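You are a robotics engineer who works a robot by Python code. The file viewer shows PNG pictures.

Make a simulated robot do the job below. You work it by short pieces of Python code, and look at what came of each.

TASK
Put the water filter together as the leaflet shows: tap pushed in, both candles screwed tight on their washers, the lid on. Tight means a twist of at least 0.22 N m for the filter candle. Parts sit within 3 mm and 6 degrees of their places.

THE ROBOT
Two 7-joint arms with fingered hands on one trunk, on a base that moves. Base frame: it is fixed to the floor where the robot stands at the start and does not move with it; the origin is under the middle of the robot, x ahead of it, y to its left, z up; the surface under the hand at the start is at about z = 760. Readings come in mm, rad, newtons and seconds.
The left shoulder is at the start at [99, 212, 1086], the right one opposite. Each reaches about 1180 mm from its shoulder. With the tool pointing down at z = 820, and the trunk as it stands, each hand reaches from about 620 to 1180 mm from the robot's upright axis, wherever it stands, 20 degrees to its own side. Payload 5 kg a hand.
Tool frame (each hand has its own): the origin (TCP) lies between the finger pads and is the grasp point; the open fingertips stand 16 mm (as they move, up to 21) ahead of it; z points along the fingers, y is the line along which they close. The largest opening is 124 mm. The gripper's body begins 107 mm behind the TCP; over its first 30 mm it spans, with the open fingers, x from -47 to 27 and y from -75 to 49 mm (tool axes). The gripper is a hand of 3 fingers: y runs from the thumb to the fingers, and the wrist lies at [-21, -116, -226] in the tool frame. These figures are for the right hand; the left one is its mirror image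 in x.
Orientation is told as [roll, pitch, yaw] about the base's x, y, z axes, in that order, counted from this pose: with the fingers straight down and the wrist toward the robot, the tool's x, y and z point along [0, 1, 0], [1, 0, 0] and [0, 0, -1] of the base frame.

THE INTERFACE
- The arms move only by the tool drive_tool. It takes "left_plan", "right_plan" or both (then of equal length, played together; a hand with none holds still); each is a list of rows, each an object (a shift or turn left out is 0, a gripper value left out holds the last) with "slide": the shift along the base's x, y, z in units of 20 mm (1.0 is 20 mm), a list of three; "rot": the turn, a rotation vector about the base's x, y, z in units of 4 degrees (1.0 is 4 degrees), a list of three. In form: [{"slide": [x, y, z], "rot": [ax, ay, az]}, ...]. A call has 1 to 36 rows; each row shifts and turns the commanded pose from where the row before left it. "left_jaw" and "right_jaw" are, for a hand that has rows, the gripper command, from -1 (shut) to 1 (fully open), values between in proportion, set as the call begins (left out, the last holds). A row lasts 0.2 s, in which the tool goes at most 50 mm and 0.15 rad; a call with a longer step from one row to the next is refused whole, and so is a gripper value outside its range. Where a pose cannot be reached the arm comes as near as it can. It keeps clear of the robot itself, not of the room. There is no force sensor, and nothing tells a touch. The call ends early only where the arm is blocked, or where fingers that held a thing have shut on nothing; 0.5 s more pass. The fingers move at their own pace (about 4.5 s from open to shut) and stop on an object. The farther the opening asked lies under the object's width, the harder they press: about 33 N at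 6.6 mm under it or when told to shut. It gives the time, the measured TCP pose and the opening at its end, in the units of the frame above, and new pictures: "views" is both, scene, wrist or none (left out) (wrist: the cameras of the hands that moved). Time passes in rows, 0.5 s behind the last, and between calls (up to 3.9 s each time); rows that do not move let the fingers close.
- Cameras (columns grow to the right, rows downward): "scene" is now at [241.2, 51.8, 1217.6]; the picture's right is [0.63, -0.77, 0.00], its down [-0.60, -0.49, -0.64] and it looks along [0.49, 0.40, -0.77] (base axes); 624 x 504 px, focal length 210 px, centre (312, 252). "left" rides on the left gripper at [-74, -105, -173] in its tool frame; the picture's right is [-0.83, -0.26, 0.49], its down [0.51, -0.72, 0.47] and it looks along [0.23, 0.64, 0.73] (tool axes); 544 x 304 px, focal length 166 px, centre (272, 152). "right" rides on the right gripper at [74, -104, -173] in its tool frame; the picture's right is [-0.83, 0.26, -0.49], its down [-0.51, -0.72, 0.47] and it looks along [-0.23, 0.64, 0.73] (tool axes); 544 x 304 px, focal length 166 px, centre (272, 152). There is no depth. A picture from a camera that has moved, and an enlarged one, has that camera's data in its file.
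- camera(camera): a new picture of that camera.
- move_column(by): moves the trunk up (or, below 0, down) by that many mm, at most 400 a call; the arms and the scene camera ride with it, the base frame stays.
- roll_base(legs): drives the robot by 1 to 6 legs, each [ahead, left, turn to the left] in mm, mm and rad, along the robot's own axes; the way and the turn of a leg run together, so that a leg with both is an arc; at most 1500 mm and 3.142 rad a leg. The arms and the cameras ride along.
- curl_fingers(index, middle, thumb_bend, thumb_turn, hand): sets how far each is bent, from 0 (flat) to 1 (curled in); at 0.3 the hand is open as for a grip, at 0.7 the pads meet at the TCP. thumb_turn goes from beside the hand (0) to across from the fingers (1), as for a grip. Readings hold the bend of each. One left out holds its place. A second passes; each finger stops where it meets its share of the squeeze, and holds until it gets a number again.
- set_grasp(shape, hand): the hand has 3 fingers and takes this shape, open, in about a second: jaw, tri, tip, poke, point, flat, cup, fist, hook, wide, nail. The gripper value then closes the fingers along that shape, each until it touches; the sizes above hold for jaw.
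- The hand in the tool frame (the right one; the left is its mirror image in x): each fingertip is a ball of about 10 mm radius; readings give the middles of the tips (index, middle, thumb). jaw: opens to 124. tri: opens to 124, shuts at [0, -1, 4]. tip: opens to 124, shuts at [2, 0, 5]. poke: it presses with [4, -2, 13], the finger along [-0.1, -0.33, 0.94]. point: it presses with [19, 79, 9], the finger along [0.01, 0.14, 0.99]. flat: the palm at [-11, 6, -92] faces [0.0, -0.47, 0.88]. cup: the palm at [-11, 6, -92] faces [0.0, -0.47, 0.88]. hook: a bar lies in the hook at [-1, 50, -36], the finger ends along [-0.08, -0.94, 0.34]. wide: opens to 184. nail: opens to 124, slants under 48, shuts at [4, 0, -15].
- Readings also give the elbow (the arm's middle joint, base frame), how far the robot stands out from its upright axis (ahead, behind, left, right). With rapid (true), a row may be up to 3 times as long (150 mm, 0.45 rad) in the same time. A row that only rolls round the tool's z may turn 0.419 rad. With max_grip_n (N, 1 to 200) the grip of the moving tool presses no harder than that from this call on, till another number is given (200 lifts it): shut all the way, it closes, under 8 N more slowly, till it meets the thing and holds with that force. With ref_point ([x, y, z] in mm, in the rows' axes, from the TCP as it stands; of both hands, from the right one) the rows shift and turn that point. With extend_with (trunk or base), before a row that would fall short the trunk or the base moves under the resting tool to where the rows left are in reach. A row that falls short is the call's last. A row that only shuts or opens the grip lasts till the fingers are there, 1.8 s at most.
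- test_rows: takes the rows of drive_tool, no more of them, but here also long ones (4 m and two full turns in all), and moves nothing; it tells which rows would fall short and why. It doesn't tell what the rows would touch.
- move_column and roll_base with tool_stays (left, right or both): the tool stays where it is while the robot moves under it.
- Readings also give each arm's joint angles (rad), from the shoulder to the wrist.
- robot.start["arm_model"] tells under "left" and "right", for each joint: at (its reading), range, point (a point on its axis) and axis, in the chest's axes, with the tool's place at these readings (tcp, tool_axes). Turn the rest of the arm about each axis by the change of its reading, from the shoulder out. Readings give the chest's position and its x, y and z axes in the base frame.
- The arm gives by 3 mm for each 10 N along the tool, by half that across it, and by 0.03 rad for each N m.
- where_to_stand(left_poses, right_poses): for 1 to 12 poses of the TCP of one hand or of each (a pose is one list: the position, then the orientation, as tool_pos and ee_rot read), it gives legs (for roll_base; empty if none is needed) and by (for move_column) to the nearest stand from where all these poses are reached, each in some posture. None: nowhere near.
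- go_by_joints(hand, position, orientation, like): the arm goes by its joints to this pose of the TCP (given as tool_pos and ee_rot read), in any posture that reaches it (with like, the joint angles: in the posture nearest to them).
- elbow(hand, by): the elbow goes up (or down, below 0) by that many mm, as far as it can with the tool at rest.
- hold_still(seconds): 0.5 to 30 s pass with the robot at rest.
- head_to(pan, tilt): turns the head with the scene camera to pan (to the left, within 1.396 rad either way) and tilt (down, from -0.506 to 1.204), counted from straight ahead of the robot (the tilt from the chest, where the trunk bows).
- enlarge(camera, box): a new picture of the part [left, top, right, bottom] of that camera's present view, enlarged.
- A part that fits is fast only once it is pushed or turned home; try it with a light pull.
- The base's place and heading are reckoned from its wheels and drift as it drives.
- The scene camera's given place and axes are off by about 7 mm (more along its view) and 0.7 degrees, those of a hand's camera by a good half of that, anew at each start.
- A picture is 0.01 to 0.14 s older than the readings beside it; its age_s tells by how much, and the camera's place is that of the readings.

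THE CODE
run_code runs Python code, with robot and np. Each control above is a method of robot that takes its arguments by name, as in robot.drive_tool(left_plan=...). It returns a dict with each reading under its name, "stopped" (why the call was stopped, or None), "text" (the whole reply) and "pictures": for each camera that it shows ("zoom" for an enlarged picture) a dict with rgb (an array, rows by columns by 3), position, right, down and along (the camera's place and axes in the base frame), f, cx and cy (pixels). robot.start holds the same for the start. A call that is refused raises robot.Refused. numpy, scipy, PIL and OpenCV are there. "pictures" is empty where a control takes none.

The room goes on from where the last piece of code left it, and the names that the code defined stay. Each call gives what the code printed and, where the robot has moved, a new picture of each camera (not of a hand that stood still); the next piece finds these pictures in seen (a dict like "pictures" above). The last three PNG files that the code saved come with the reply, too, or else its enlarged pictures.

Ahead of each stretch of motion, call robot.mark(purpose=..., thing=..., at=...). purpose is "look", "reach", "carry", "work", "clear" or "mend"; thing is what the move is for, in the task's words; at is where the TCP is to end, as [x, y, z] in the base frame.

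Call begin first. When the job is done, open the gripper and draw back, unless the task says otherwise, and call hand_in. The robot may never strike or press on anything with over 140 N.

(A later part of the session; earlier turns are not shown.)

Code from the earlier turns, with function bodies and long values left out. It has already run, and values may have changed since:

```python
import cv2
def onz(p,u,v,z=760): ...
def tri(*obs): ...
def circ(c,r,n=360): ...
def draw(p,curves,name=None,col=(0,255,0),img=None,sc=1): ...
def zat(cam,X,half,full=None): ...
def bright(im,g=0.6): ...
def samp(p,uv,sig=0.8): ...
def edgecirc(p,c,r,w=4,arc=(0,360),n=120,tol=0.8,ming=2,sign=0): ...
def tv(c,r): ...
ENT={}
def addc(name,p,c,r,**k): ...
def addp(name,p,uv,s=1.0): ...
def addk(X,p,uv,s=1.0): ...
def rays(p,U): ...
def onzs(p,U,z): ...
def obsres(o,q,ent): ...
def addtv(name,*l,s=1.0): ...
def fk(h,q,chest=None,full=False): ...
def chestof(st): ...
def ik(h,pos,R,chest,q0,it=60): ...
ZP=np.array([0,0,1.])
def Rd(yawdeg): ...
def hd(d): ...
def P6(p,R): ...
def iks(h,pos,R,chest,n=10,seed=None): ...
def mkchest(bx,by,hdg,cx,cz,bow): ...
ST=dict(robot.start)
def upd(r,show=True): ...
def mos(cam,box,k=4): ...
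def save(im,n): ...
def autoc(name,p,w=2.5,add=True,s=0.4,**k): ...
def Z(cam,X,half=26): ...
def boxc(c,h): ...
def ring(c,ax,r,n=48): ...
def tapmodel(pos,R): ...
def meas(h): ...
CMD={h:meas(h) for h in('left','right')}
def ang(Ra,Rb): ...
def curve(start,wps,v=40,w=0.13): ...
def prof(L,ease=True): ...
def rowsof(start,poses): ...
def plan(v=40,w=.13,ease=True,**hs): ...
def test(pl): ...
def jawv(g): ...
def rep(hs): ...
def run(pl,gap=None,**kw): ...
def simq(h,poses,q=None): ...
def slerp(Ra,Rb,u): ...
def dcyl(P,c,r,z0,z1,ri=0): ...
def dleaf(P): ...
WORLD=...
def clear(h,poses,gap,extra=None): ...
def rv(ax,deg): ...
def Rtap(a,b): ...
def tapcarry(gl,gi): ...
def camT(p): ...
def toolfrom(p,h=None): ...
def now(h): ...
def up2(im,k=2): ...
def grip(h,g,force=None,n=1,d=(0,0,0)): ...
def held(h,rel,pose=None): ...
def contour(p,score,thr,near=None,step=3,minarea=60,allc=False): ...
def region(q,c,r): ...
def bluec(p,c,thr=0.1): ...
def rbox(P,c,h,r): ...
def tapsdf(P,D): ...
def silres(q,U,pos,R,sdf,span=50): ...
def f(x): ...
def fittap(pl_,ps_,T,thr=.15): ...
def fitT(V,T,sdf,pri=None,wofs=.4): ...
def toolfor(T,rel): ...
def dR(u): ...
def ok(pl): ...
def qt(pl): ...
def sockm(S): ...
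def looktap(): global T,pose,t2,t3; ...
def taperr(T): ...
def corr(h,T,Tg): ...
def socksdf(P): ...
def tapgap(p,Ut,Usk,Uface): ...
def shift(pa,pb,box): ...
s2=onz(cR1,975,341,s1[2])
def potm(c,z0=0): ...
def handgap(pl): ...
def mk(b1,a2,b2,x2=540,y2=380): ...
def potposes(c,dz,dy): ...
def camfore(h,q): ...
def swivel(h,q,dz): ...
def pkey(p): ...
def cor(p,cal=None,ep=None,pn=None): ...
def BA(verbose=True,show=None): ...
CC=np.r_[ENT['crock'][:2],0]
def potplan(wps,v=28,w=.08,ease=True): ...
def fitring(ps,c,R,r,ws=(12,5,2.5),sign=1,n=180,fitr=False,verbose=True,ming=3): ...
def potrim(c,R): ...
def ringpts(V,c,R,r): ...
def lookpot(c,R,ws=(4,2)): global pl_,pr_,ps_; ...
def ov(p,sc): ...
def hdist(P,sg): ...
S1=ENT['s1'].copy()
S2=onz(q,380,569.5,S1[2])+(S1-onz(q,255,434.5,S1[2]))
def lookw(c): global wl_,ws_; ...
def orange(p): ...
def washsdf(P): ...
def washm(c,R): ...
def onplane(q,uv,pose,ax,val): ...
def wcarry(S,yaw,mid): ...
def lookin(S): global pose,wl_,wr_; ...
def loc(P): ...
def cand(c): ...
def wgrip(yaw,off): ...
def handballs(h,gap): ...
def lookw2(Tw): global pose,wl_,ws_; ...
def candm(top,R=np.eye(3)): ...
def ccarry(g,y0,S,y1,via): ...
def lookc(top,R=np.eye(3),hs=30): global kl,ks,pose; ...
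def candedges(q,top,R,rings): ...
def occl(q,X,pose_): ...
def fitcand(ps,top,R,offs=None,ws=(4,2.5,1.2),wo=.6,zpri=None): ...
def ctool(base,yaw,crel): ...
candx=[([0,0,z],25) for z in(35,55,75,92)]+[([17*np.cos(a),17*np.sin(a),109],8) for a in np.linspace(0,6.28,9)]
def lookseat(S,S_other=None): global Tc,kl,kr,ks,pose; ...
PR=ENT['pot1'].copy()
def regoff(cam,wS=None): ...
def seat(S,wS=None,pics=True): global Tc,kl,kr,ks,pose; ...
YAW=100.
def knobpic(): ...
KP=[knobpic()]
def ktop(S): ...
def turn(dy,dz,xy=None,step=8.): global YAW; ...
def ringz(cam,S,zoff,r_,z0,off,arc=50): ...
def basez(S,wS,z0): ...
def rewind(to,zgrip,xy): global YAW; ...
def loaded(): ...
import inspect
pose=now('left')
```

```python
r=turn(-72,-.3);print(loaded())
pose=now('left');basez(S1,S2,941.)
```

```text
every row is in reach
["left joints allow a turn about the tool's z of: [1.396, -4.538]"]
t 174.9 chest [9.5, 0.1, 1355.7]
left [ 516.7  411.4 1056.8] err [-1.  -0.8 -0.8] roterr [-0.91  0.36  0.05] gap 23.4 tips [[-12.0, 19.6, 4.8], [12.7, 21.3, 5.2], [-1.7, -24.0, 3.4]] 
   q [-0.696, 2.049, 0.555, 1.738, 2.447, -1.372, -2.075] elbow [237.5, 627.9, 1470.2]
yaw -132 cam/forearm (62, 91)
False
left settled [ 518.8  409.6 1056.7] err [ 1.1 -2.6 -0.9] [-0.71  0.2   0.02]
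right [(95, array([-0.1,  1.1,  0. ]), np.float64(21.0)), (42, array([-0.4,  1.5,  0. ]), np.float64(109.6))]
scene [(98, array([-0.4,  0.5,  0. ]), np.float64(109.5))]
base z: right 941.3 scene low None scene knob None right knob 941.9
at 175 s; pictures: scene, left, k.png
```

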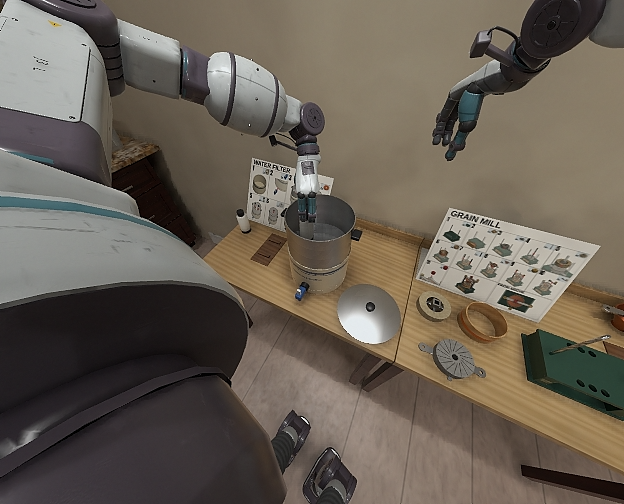

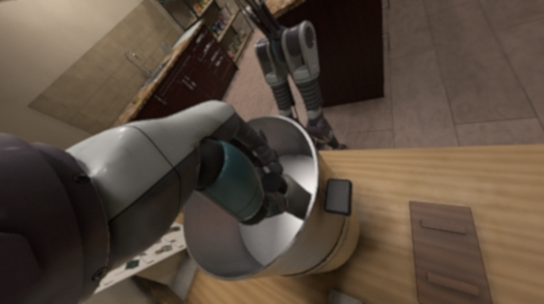

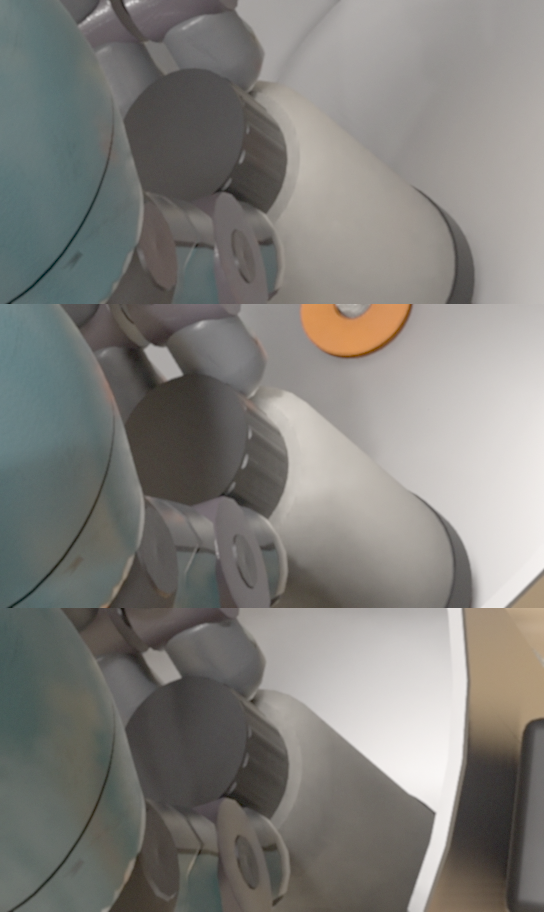

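```python
r=turn(-72,-.3);print(loaded())
pose=now('left');basez(S1,S2,941.)
```

```text
every row is in reach
["left joints allow a turn about the tool's z of: [0.175, -4.538]"]
t 177.3 chest [9.2, 0.7, 1356.2]
left [ 516.2  411.8 1056.6] err [-1.5 -0.4 -0.7] roterr [ 0.2   0.73 -0.04] gap 22.9 tips [[-12.0, 19.6, 4.8], [12.7, 21.9, 5.3], [0.3, -23.9, 3.6]] 
   q [-0.747, 2.257, 0.599, 1.861, 2.009, -1.653, -2.883] elbow [307.3, 570.9, 1505.7]
yaw -204 cam/forearm (7, 110)
False
left settled [ 518.6  408.7 1056.1] err [ 0.9 -3.5 -1.2] [0.22 0.62 0.03]
right [(94, array([0. , 1.4, 0. ]), np.float64(21.0)), (46, array([-0. ,  1.8,  0. ]), np.float64(109.5))]
scene [(85, array([-0.2,  0.6,  0. ]), np.float64(109.5))]
base z: right 940.9 scene low None scene knob 940.2 right knob 941.0
at 177 s; pictures: scene, left, k.png
```

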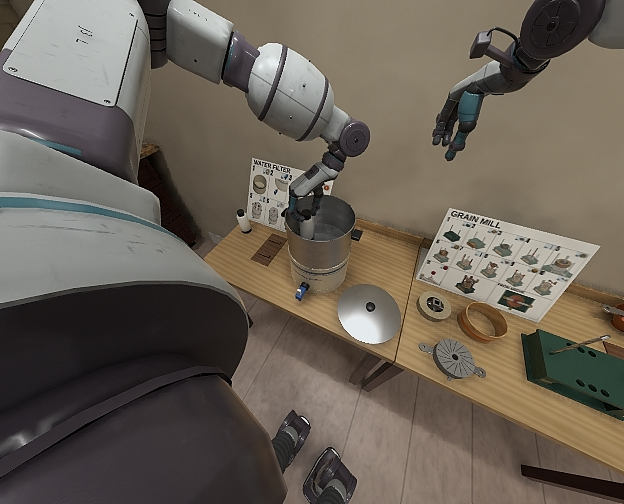

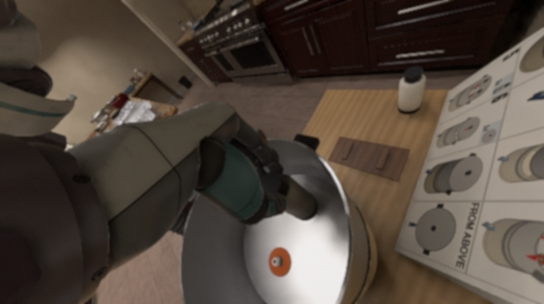

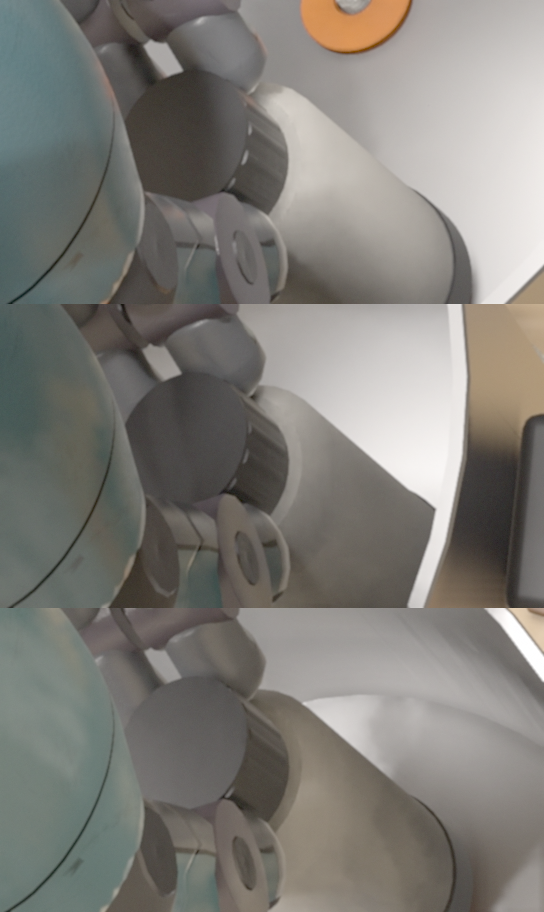

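```python
print(rewind(116,None,None))
r=grip('left',19,30,n=4,d=(0,0,-5.2))
KP.append(knobpic())
r=turn(-96,-.4);print(loaded())
pose=now('left');basez(S1,S2,940.3)
```

```text
["left joints allow a turn about the tool's z of: [0.175, -4.538]"]
t 178.4 chest [9.6, 0.3, 1356.3]
left [ 519.5  411.  1062.7] err [ 1.8 -1.2  0.4] roterr [0.27 0.19 0.25] gap 42.9 tips [[-11.7, 31.8, 5.2], [12.5, 31.7, 4.3], [0.1, -33.0, 3.7]] 
   q [-0.737, 2.253, 0.6, 1.864, 2.009, -1.656, -2.88] elbow [306.8, 571.9, 1509.8]
every row is in reach
["left joints allow a turn about the tool's z of: [5.76, -0.175]"]
t 183.4 chest [7.1, 1.4, 1358.4]
left [ 517.4  411.1 1062.2] err [-0.3 -1.1 -0.1] roterr [ 0.23 -0.08  0.42] gap 46.8 tips [[-11.8, 32.7, 5.7], [12.1, 32.9, 3.5], [-0.3, -35.4, 4.4]] 
   q [-0.712, 2.225, 0.607, 2.065, 1.607, -1.665, 2.985] elbow [293.1, 578.6, 1510.9]
True
["left joints allow a turn about the tool's z of: [5.76, -0.175]"]
t 184.8 chest [6.9, -0.7, 1358.5]
left [ 517.3  410.9 1055.9] err [-0.4 -1.3 -1.2] roterr [0.67 0.2  0.37] gap 25.8 tips [[-11.1, 21.1, 4.6], [11.9, 24.1, 4.9], [-1.7, -21.2, 2.2]] 
   q [-0.723, 2.236, 0.606, 2.061, 1.607, -1.662, 2.988] elbow [296.3, 575.5, 1512.1]
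every row is in reach
["left joints allow a turn about the tool's z of: [4.189, -1.745]"]
t 187.8 chest [6.3, 0.7, 1359.2]
left [ 518.5  412.4 1056.5] err [ 0.8  0.2 -0.2] roterr [ 0.34 -0.43  0.17] gap 24.1 tips [[-13.0, 19.4, 3.9], [13.2, 23.3, 4.0], [-0.6, -21.7, 2.5]] 
   q [-0.244, 1.724, 0.206, 2.353, 0.796, -1.122, 1.454] elbow [96.6, 683.3, 1411.4]
yaw 20 cam/forearm (-105, 34)
False
left settled [ 517.6  412.  1056.9] err [-0.1 -0.2  0.2] [ 0.38 -0.25  0.29]
right [(96, array([0.7, 1.9, 0. ]), np.float64(21.0)), (57, array([1.5, 2.5, 0. ]), np.float64(109.6))]
scene [(91, array([1.6, 1.6, 0. ]), np.float64(109.5))]
base z: right 940.2 scene low None scene knob 940.3 right knob 940.45
at 188 s; pictures: scene, left, k.png
```

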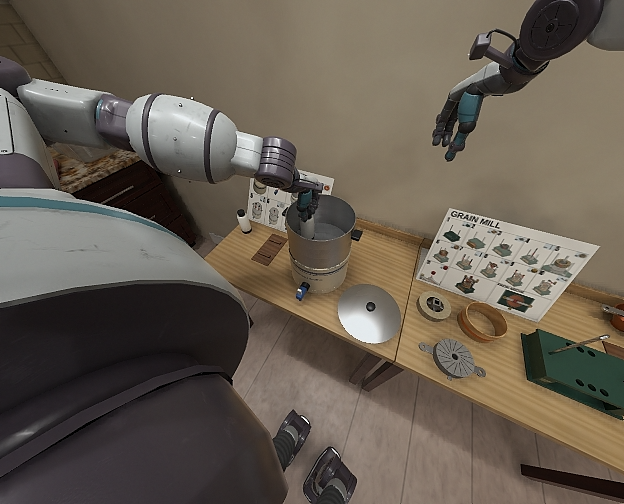

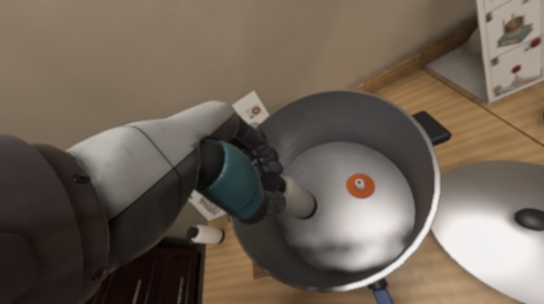

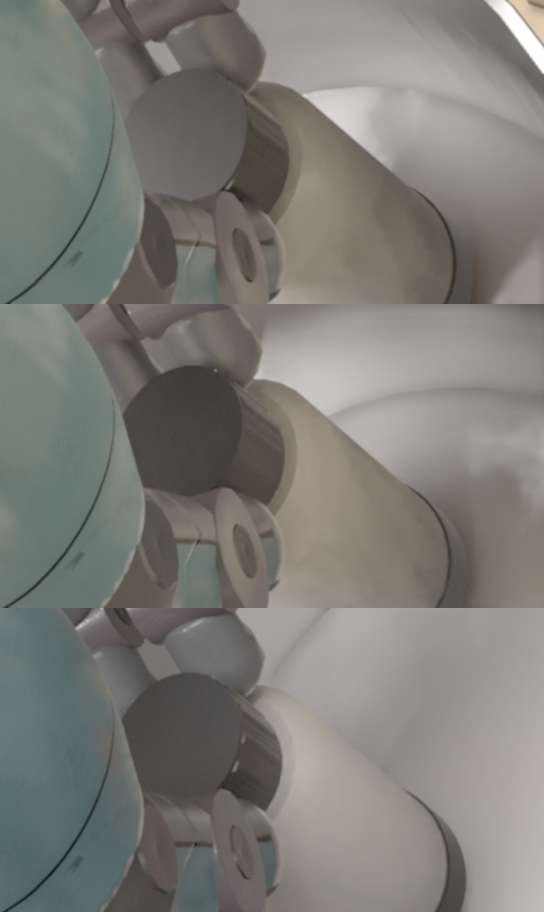

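```python
print(ENT)
print(ST['robot x, y, heading'])
for nm,half in(('lid',42),):
    c=np.array([502.7,104.5,772.]);p=Z('scene',c,half);U,x,sd=edgecirc(cor(p),c,114.7,w=5,sign=0,tol=.6);print(nm,len(U),x,sd)
```

```text
{'crock': array([530.644, 363.149, 930.591, 115.332]), 'lid': array([502.698, 104.505, 772.162, 114.686]), 'pot0': array([779.461, 188.838, 911.141, 109.363]), 'stone': array([669.135, -69.827, 791.006,  54.644]), 'millBL': array([750.941,  26.222, 766.573]), 'lug1': array([511.74 , -98.621, 767.383]), 'lug2': array([ 552.853, -263.143,  768.046]), 'hole': array([ 532.398, -180.858,  790.887]), 'boardFR': array([403.794, 547.912, 764.021]), 'redknob': array([786.708, -13.859, 809.514]), 'redknob2': array([810.338, -38.503, 840.674]), 'cA': array([352.678, 531.216, 884.012]), 'cB': array([488.505, 794.622, 883.801]), 'w1': array([434.602, 599.374, 781.908,  20.756]), 'w2': array([526.753, 627.032, 781.553,  20.896]), 'millTL': array([ 897.656,   63.354, 1024.68 ]), 'stud1_0': array([804.883, 231.483, 796.156]), 'standc': array([829.735, 505.28 , 764.552]), 'boardBR': array([572.54 , 586.032, 775.851]), 'sock': array([401.424, 330.973, 820.657]), 'pot1': array([ 530.547,  362.833, 1068.514,  109.355]), 'kA': array([352.835, 530.655, 884.025,  15.   ]), 's1': array([518.039, 411.306, 952.992]), 'leafTR': array([ 791.025,  496.223, 1024.176]), 'boardBR2': array([575.016, 590.695, 765.552])}
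[0.6, 0.9, -0.001]
lid 120 [502.908 104.388 114.736] 0.12060416568961332
at 188 s; pictures: 1004_zoom.png
```

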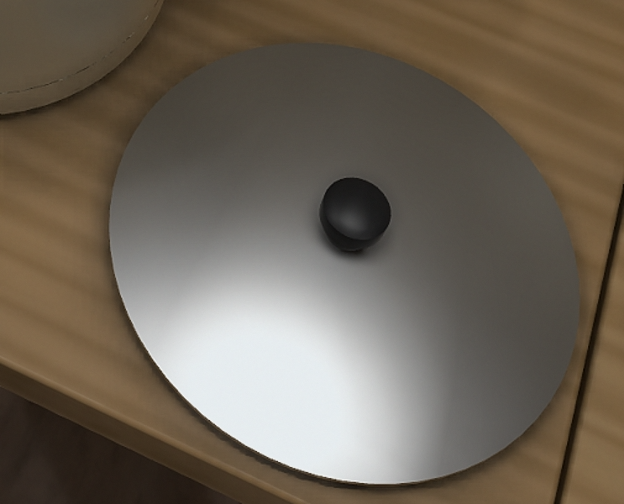

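```python
def potchk():
    p=Z('scene',[*CC[:2],960],52)
    for nm,k in(('crock',dict(w=3,sign=0,tol=.5)),('pot1',dict(w=4,sign=1,tol=.5))):
        autoc(nm,p,add=False,**k)
    return p
p=potchk()
q=cor(p)
save(draw(q,[circ(ENT['crock'][:3],ENT['crock'][3]),circ(PR[:3],PR[3])],2),'a')
print(ST['chest position'],p['position'])
```

```text
crock scene 63 [530.5 362.9 115.1] 0.2
pot1 scene 84 [532.1 364.5 109.4] 0.13
Traceback (most recent call last):
  File "code116", line 8, in <module>
    save(draw(q,[circ(ENT['crock'][:3],ENT['crock'][3]),circ(PR[:3],PR[3])],2),'a')
         ~~~~^^^^^^^^^^^^^^^^^^^^^^^^^^^^^^^^^^^^^^^^^^^^^^^^^^^^^^^^^^^^^^^^^
  File "code7", line 17, in draw
    if name: Image.fromarray(im).save(name+'.png')
                                      ~~~~^~~~~~~
TypeError: unsupported operand type(s) for +: 'int' and 'str'
at 188 s; pictures: 1006_zoom.png
```

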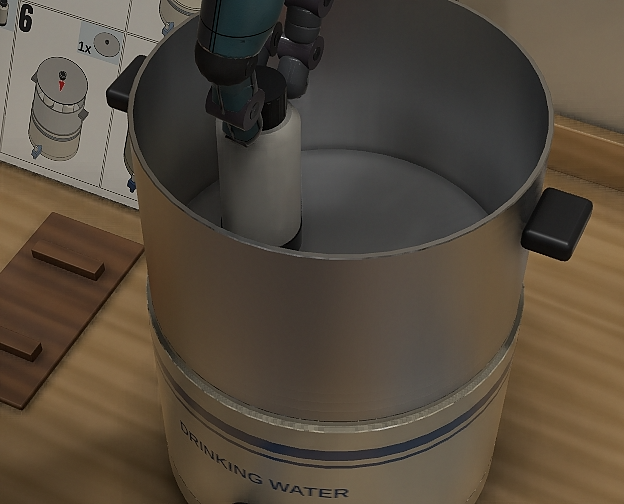

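```python
r=turn(-72,-.3,xy=[517.2,411.3]);print(loaded())
pose=now('left');basez(S1,S2,940.)
```

```text
every row is in reach
["left joints allow a turn about the tool's z of: [2.793, -3.142]"]
t 190.2 chest [9.2, -1.4, 1356.7]
left [ 517.9  410.7 1057.2] err [ 0.7 -0.6  0.8] roterr [-0.16 -0.35  0.38] gap 24.2 tips [[-10.5, 21.3, 5.1], [12.5, 19.5, 4.6], [-2.0, -21.9, 2.8]] 
   q [-0.115, 1.532, 0.213, 2.066, 1.789, -0.885, -0.539] elbow [55.8, 692.3, 1329.3]
yaw -52 cam/forearm (22, 108)
False
left settled [ 519.8  410.5 1056.3] err [ 2.6 -0.8 -0.1] [-0.04 -0.18  0.37]
right [(95, array([ 1.1, -1.5,  0. ]), np.float64(21.0)), (51, array([ 1.1, -1.2,  0. ]), np.float64(109.9))]
scene [(90, array([ 1.1, -2.1,  0. ]), np.float64(109.5))]
base z: right 939.9 scene low None scene knob 939.8 right knob None
at 190 s; pictures: scene, left, k.png
```

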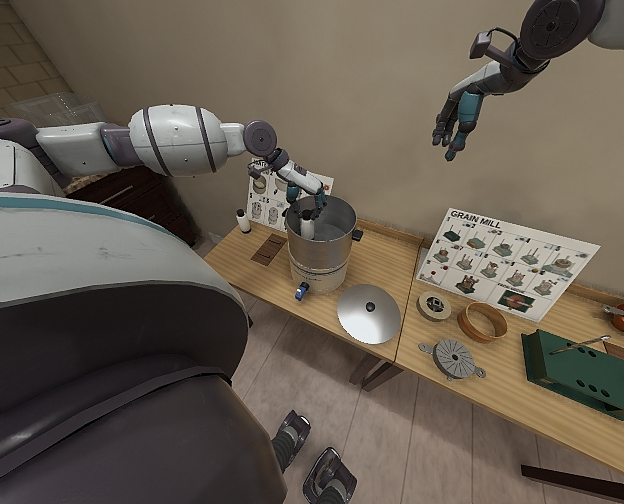

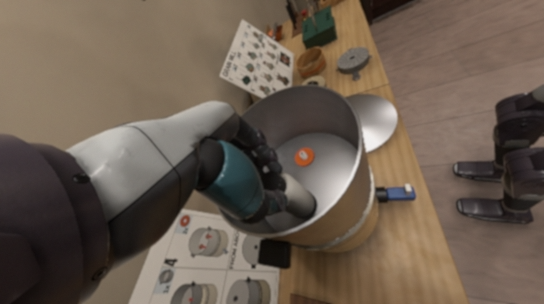

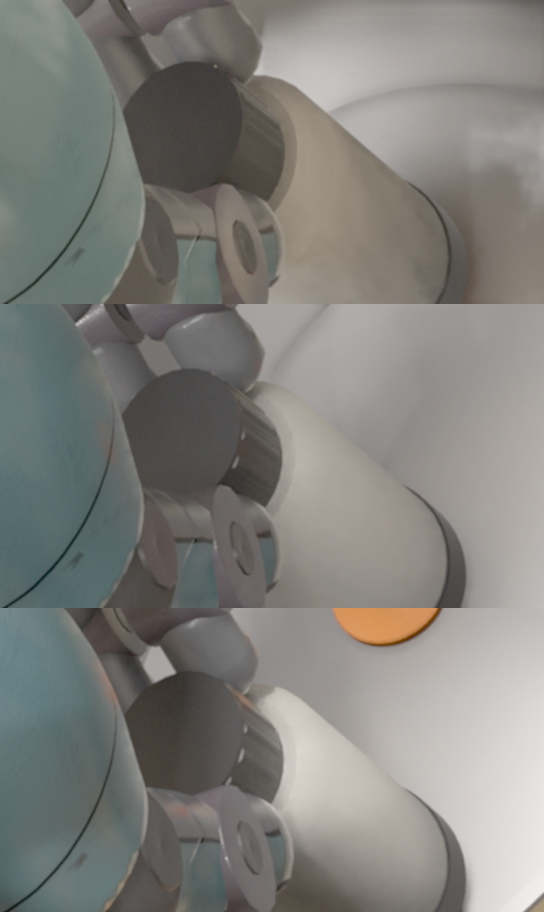

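```python
p=potchk()
pr=Z('right',[*CC[:2],960],150)
autoc('crock',pr,add=False,w=3,sign=0,tol=.5);autoc('pot1',pr,add=False,w=4,sign=1,tol=.5)
```

```text
crock scene 54 [530.  363.3 114.9] 0.18
pot1 scene 81 [531.6 360.8 109.5] 0.14
crock right 18 [531.7 363.3 114.4] 0.16
pot1 right 49 [531.5 361.9 110. ] 0.22
at 190 s; pictures: 1027_zoom.png, 1029_zoom.png
```

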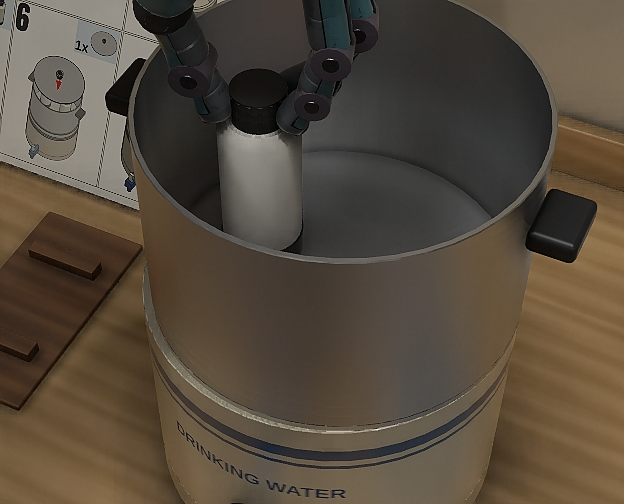

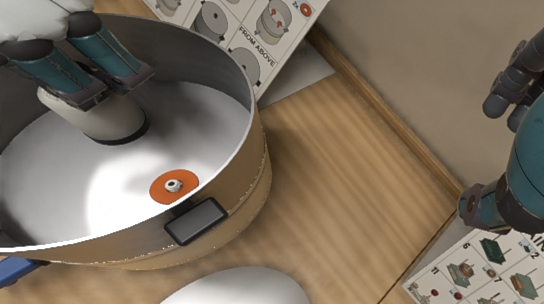

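```python
def turn2(dy,dz,axy,ecc=(0,0),step=8.):
    # turn about the knob axis: axy = TCP place for a centred grip, ecc = (size mm, angle from yaw)
    global YAW
    p,R=CMD['left'];n=int(np.ceil(abs(dy)/step));e=lambda y:ecc[0]*np.array([np.cos(np.radians(y+ecc[1])),np.sin(np.radians(y+ecc[1])),0])
    k0=p+e(YAW);k1=np.array([*axy,p[2]+dz]);Re=Rd(YAW)
    ps=[(k0+(k1-k0)*np.array([min(1,i/min(n,4))]*2+[i/n])-e(YAW+dy*i/n),rv(ZP,dy*i/n)@slerp(R,Re,i/n)) for i in range(1,n+1)];tq=qt({'left':ps})
    if 'every' not in tq: print(tq);return None
    r=run({'left':ps});YAW+=dy;print('yaw',YAW,'cam/forearm',camfore('left',ST['left_joint angles'])[:2]);KP.append(knobpic());save(np.vstack(KP[-3:]),'k');return r
r=turn2(-64,-.2,[517.7,412.0],(1.9,18));print(loaded())
pose=now('left');basez(S1,S2,939.7);p=potchk()
```

```text
["left joints allow a turn about the tool's z of: [1.745, -3.142]"]
t 192.2 chest [10.0, 0.8, 1357.1]
left [ 518.2  412.9 1056. ] err [ 0.2 -1.  -0.2] roterr [-0.46 -0.03  0.72] gap 23.3 tips [[-11.7, 18.0, 4.2], [13.1, 21.2, 3.6], [-5.7, -19.8, 3.4]] 
   q [-0.634, 1.977, 0.508, 1.773, 2.463, -1.237, -1.861] elbow [203.8, 645.4, 1459.8]
yaw -116 cam/forearm (65, 89)
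True
left settled [ 521.1  413.1 1055.5] err [ 3.2 -0.8 -0.7] [-0.44 -0.08  0.72]
right [(10, array([-0.9, -0.5,  0. ]), np.float64(22.6)), (43, array([-2.9,  0.7,  0. ]), np.float64(109.8))]
scene [(97, array([-1.1, -1.3,  0. ]), np.float64(109.5))]
base z: right 940.1 scene low None scene knob 934.9 right knob 938.8
crock scene 37 [530.5 363.9 115. ] 0.26
pot1 scene 85 [529.5 361.5 109.5] 0.15
at 192 s; pictures: scene, left, k.png
```

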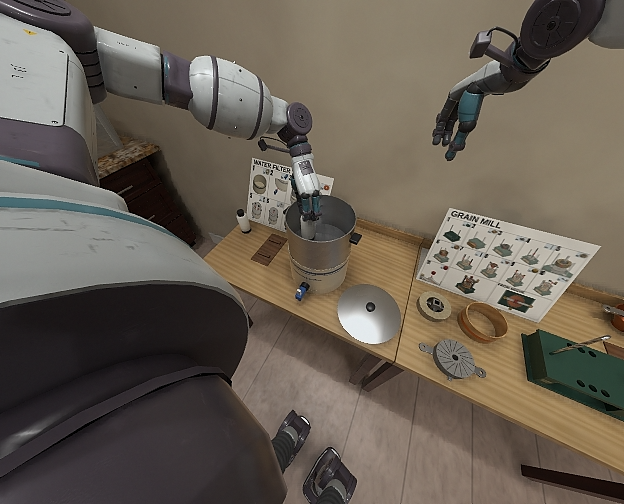

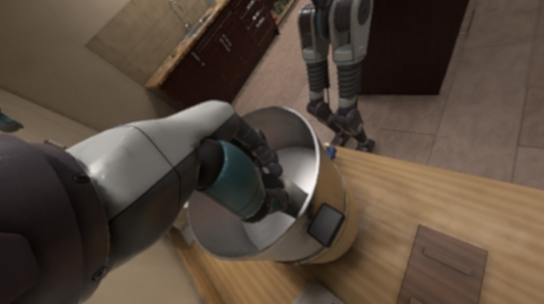

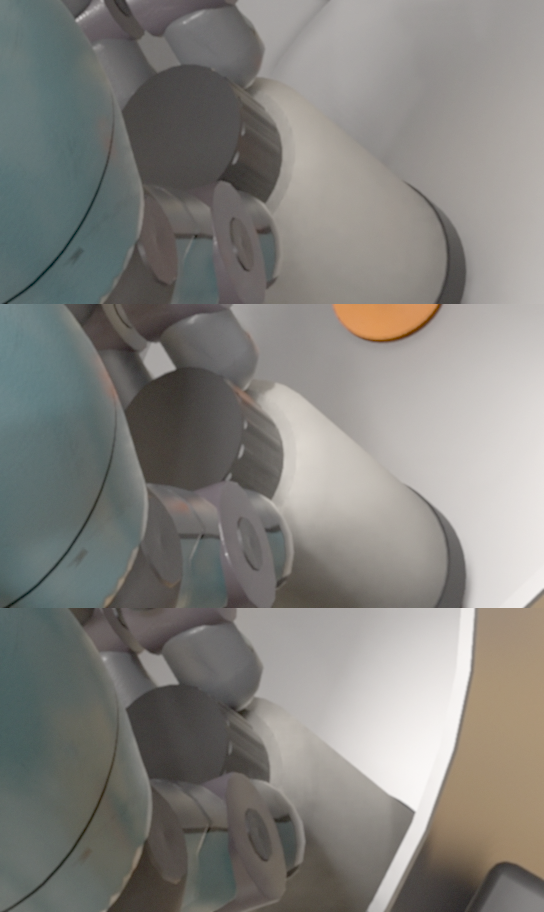

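```python
p=potchk()
pr=Z('right',[*CC[:2],960],150)
pw=Z('right',S2-[0,0,13],40)
pk=Z('scene',S1+[0,0,100],18)
save(np.vstack([cv2.resize(p['rgb'],(624,504)),pk['rgb']]),'a');save(np.vstack([pr['rgb'],pw['rgb']]),'b')
```

```text
crock scene 40 [531.  364.2 115.4] 0.25
pot1 scene 84 [529.5 361.5 109.5] 0.15
at 192 s; pictures: a.png, b.png
```

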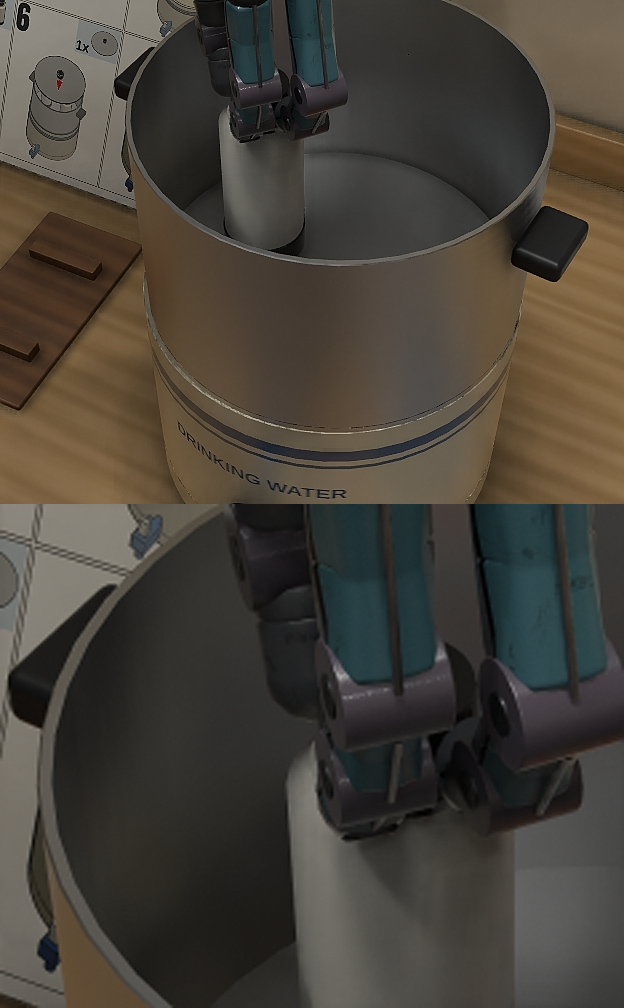

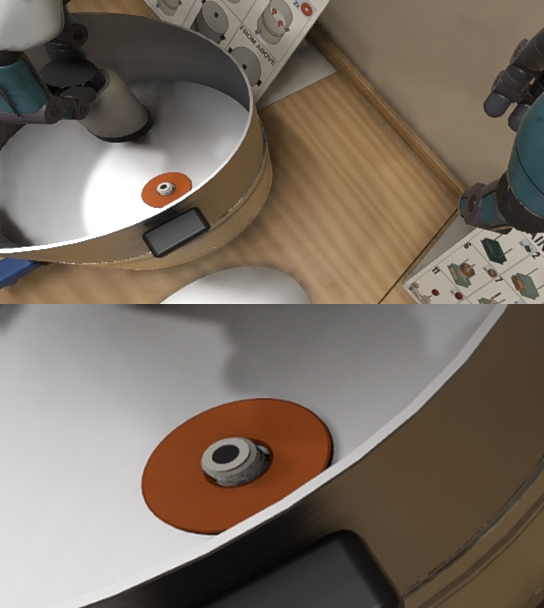

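```python
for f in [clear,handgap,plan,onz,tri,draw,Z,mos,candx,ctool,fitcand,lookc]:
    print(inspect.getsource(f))
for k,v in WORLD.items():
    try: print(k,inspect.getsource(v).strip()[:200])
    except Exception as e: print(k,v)
s2=onz(cor(pw),227,150,953);print(s2, np.degrees(np.arctan2(*(np.array([529.3,362.])-s2[:2])[::-1])))
```

```text
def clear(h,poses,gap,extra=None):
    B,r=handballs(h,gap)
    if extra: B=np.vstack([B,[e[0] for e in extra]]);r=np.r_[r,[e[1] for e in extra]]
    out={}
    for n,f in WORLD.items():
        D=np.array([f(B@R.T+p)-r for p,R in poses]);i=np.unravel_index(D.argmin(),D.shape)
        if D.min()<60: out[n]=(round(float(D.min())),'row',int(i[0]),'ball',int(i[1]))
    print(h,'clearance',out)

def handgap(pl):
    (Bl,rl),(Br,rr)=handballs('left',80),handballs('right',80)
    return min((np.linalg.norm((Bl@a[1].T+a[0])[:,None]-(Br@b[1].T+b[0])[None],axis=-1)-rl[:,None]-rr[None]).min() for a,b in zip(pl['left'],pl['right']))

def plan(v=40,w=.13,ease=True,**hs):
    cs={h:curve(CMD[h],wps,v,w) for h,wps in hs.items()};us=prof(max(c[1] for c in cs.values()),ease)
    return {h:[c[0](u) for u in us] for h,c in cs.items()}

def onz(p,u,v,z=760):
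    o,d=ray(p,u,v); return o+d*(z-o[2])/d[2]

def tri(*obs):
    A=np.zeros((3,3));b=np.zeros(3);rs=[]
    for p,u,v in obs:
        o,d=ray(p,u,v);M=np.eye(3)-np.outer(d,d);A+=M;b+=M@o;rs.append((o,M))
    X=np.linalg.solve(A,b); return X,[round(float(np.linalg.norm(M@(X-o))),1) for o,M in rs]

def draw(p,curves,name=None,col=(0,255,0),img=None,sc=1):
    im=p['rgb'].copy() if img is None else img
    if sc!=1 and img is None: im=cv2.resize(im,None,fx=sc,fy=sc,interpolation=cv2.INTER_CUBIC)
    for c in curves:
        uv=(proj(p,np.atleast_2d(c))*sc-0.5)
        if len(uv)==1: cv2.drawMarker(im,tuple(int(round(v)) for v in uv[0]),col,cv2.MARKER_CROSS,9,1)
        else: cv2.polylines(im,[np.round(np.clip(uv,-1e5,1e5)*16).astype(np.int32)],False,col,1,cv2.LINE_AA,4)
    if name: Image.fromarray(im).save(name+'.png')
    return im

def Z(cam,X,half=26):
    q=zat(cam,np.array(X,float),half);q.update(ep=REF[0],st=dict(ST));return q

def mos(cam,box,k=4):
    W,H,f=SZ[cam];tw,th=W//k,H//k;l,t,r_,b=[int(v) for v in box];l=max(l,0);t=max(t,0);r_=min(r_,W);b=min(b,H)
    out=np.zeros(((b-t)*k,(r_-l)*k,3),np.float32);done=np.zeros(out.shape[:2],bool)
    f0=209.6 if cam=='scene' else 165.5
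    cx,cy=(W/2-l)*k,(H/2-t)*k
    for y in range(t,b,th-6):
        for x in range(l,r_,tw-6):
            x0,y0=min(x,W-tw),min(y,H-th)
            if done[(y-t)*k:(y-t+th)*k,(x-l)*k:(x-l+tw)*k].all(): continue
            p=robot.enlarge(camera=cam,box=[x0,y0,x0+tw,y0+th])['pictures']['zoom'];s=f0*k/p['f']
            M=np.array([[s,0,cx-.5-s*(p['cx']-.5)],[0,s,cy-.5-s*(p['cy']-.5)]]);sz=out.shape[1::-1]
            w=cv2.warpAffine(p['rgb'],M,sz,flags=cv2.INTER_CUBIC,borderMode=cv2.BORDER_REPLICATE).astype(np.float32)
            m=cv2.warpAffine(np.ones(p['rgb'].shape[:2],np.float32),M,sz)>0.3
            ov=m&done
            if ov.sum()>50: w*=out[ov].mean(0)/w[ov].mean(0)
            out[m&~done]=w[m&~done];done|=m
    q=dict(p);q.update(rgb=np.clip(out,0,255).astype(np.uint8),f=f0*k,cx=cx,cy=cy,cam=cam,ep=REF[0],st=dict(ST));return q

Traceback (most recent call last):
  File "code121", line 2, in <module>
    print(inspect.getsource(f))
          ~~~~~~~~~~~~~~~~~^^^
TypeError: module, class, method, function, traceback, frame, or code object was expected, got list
at 192 s; pictures: none, as the robot has not moved
```

```python
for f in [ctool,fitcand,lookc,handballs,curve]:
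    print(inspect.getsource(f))
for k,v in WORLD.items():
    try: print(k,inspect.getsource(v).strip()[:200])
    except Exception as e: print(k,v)
s2=onz(cor(pw),227,150,953);print(s2, np.degrees(np.arctan2(*(np.array([529.3,362.])-s2[:2])[::-1])))
H0=np.array([*CC[:2],1040.])-128*hd(97)
hs_=Z('scene',H0,16);hr_=Z('right',H0,40)
save(np.vstack([np.pad(bright(hs_['rgb'],.5),((0,0),(0,0),(0,0))),np.pad(bright(hr_['rgb'],.6),((0,0),(0,80),(0,0)))]),'a')
```

```text
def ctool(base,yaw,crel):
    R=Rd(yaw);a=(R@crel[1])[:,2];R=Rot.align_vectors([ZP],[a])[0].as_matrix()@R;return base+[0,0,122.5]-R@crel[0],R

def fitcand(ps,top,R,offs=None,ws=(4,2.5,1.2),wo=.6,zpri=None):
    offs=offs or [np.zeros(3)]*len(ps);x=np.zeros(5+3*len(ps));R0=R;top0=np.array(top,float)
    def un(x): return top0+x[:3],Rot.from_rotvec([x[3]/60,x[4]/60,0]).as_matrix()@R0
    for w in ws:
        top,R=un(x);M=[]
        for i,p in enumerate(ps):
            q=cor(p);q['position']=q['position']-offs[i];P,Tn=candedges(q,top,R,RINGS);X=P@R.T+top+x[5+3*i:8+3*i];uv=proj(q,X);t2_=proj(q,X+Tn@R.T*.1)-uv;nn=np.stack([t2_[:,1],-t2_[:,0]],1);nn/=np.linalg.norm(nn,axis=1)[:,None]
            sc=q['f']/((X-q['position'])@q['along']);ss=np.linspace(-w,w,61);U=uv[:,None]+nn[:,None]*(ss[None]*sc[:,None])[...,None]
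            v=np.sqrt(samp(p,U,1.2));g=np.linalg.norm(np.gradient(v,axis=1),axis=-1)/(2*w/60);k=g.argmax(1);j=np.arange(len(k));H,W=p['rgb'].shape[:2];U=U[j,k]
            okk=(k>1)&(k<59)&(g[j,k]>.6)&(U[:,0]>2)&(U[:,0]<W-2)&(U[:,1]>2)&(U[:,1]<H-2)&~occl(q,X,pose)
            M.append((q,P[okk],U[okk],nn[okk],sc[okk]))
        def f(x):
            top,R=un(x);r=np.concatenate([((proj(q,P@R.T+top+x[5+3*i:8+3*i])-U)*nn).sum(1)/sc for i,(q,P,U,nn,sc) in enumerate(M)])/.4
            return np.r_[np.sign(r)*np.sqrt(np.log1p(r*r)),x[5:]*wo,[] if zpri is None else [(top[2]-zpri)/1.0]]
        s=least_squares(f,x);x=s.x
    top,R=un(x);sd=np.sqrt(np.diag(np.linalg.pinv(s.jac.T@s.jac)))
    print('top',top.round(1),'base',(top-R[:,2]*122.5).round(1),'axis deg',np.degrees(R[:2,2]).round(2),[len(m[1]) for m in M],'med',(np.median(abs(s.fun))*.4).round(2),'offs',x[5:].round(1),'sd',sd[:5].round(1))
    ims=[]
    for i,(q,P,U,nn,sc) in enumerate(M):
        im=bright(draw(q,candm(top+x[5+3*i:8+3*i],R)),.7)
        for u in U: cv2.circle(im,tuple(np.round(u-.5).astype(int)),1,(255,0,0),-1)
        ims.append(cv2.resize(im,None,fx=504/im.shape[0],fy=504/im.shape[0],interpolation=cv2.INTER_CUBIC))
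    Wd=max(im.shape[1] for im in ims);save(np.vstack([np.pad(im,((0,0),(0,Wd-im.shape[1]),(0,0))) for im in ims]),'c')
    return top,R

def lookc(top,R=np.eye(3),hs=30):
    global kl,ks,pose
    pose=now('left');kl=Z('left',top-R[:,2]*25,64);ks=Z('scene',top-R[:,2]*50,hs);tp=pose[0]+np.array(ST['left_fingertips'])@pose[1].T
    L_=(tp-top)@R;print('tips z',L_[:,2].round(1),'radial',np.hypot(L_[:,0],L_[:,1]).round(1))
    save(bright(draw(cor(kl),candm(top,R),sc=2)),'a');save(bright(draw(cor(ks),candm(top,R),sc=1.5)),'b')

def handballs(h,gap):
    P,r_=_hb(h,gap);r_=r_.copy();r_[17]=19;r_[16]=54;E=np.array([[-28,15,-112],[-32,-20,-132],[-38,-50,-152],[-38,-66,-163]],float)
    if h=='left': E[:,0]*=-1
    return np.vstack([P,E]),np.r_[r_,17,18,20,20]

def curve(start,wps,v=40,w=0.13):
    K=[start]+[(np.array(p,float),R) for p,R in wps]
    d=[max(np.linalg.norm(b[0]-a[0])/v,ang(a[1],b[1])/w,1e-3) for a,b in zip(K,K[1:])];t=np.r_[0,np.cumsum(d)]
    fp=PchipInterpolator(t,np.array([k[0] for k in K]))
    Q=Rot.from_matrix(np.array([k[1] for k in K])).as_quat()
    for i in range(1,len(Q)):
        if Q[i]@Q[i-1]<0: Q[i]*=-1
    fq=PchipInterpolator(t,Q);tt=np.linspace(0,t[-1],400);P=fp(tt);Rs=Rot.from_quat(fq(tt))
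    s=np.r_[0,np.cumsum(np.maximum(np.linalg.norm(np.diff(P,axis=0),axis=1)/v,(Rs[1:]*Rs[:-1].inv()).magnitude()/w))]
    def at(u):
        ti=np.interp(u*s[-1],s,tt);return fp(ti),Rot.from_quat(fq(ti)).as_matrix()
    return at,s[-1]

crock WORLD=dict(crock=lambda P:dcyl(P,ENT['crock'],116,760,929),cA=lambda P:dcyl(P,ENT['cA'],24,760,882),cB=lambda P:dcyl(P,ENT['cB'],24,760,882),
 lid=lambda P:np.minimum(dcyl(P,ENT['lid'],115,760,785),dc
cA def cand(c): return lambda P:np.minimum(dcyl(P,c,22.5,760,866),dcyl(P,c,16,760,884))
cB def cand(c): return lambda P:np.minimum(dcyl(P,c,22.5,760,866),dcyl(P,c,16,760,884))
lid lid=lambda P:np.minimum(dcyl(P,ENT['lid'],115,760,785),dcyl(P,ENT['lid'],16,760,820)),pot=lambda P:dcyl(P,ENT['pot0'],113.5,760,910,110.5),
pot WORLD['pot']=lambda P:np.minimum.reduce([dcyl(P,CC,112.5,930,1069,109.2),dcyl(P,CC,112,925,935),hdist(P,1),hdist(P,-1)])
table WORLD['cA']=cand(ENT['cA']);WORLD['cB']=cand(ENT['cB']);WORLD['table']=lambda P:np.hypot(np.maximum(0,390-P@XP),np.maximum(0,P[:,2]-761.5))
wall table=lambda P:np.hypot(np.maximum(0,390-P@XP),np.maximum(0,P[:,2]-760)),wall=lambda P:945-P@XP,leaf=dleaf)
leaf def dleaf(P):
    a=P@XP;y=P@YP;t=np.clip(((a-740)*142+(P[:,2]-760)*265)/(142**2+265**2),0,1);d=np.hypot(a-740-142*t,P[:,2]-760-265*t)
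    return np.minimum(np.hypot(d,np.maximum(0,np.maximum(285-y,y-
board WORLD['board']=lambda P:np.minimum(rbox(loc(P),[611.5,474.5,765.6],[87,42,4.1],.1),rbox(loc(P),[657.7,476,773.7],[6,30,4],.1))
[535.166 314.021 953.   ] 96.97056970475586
at 192 s; pictures: a.png
```

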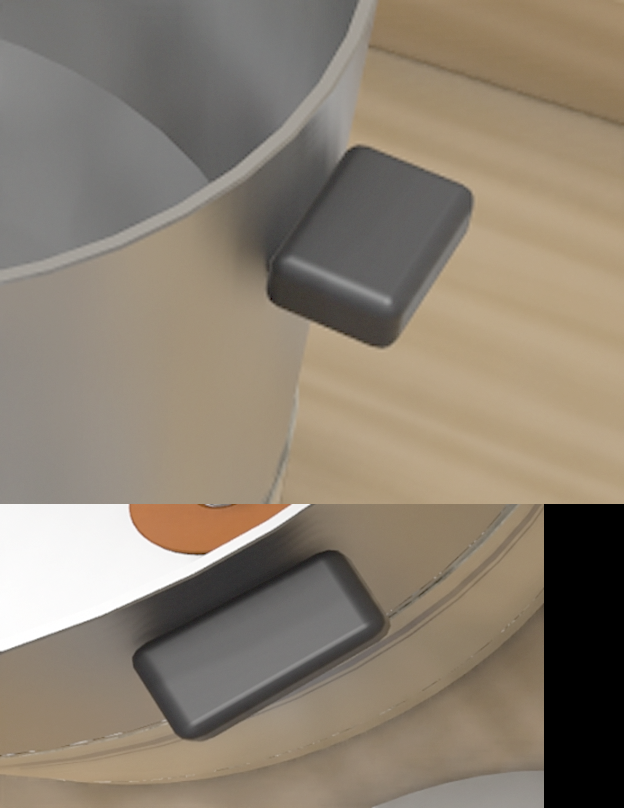

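```python
a,b=cor(hs_),cor(hr_);PCn=np.array([529.5,361.7,0]);u=hd(97);t=hd(7)
for s,r_ in(((352,143),(335,43)),((476,190),(390,122)),((396,308),(182,240)),((268,262),(128,152))):
    X,e=tri((a,*s),(b,*r_));print(X.round(1),e,'rad',-((X-PCn)@u).round(1),'tan',((X-PCn)@t).round(1))
def hbox(c,yaw,r0=112.5,r1=138,w=25,z0=1024,z1=1036):
    u=-hd(yaw);t=hd(yaw-90);c=np.array([c[0],c[1],0.]);L=[]
    for z in(z0,z1): L.append(np.array([c+u*r+t*s+[0,0,z] for r,s in((r0,-w),(r1,-w),(r1,w),(r0,w),(r0,-w))]))
    return L
```

```text
[ 563.4  252.8 1039.3] [0.6, 0.6] rad 112.2 tan 20.4
[ 567.5  227.4 1039.5] [0.6, 0.6] rad 137.9 tan 21.4
[ 529.1  221.7 1042.4] [0.6, 0.6] rad 138.9 tan -17.5
[ 525.3  247.1 1040.5] [0.4, 0.4] rad 113.2 tan -18.1
at 192 s; pictures: none, as the robot has not moved
```

```python
def htool(c,yaw,tilt,rad=126.,z=1037.5,back=0):
    u=hd(yaw);t=hd(yaw-90);zt=u*np.cos(np.radians(tilt))-ZP*np.sin(np.radians(tilt));R=np.stack([np.cross(t,zt),t,zt],1)
    return np.array([c[0],c[1],z])-u*rad-zt*(4+back),R
PY=97.7
def hdist(P,sg):
    L_=np.stack([(P-CC)@hd(PY-90),sg*((P-CC)@hd(PY)),P[:,2]],1);return rbox(L_,[0,125,1037.5],[19.2,13,7],2)
WORLD['cA']=lambda P:np.minimum(dcyl(P,S1,24,938,1044),dcyl(P,S1,16,938,1062.5))
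print(CC)
for tilt in (0,15,30):
    pl=plan(right=[htool(PCn,PY,tilt,back=70),htool(PCn,PY,tilt,back=30),htool(PCn,PY,tilt)])
    print(tilt,len(pl['right']),qt(pl));clear('right',pl['right'],60)
    print('gap to left now',handgap({'right':pl['right'],'left':[CMD['left']]*len(pl['right'])}))
    sw=[(np.array([*S2[:2],1056.]),Rd(y)) for y in range(0,360,10)]
    print('sweep S2',handgap({'left':sw,'right':[htool(CC,104.2,tilt)]*36}))
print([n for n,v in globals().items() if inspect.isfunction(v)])
```

```text
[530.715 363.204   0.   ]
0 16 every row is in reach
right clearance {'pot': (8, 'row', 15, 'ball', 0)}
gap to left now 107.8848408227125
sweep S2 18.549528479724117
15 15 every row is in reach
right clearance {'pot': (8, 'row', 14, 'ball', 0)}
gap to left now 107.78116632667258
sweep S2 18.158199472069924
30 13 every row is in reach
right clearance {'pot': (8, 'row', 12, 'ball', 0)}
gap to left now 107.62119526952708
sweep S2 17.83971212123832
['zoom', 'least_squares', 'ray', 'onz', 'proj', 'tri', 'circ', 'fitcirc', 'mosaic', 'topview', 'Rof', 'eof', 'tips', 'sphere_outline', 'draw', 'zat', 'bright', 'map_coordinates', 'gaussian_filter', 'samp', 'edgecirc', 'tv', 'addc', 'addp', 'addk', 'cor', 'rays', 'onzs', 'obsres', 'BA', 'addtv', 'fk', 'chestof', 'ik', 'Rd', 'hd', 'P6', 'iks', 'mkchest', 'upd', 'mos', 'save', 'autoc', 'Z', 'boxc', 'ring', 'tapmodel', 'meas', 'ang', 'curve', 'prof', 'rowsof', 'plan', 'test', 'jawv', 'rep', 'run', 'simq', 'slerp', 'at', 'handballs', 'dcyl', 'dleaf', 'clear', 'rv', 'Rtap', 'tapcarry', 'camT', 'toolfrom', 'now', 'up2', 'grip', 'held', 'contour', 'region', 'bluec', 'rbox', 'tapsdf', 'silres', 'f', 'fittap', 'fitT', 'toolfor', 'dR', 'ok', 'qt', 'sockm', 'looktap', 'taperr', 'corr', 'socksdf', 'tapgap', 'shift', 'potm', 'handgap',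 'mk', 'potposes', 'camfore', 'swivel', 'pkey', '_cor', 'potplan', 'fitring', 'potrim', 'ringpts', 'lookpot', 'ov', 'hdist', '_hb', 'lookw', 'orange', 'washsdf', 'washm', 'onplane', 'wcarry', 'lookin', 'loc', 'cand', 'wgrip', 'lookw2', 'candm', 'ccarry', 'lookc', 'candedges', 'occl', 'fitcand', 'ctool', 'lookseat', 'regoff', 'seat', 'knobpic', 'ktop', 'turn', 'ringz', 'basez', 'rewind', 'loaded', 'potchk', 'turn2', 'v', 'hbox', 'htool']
at 192 s; pictures: scene
```

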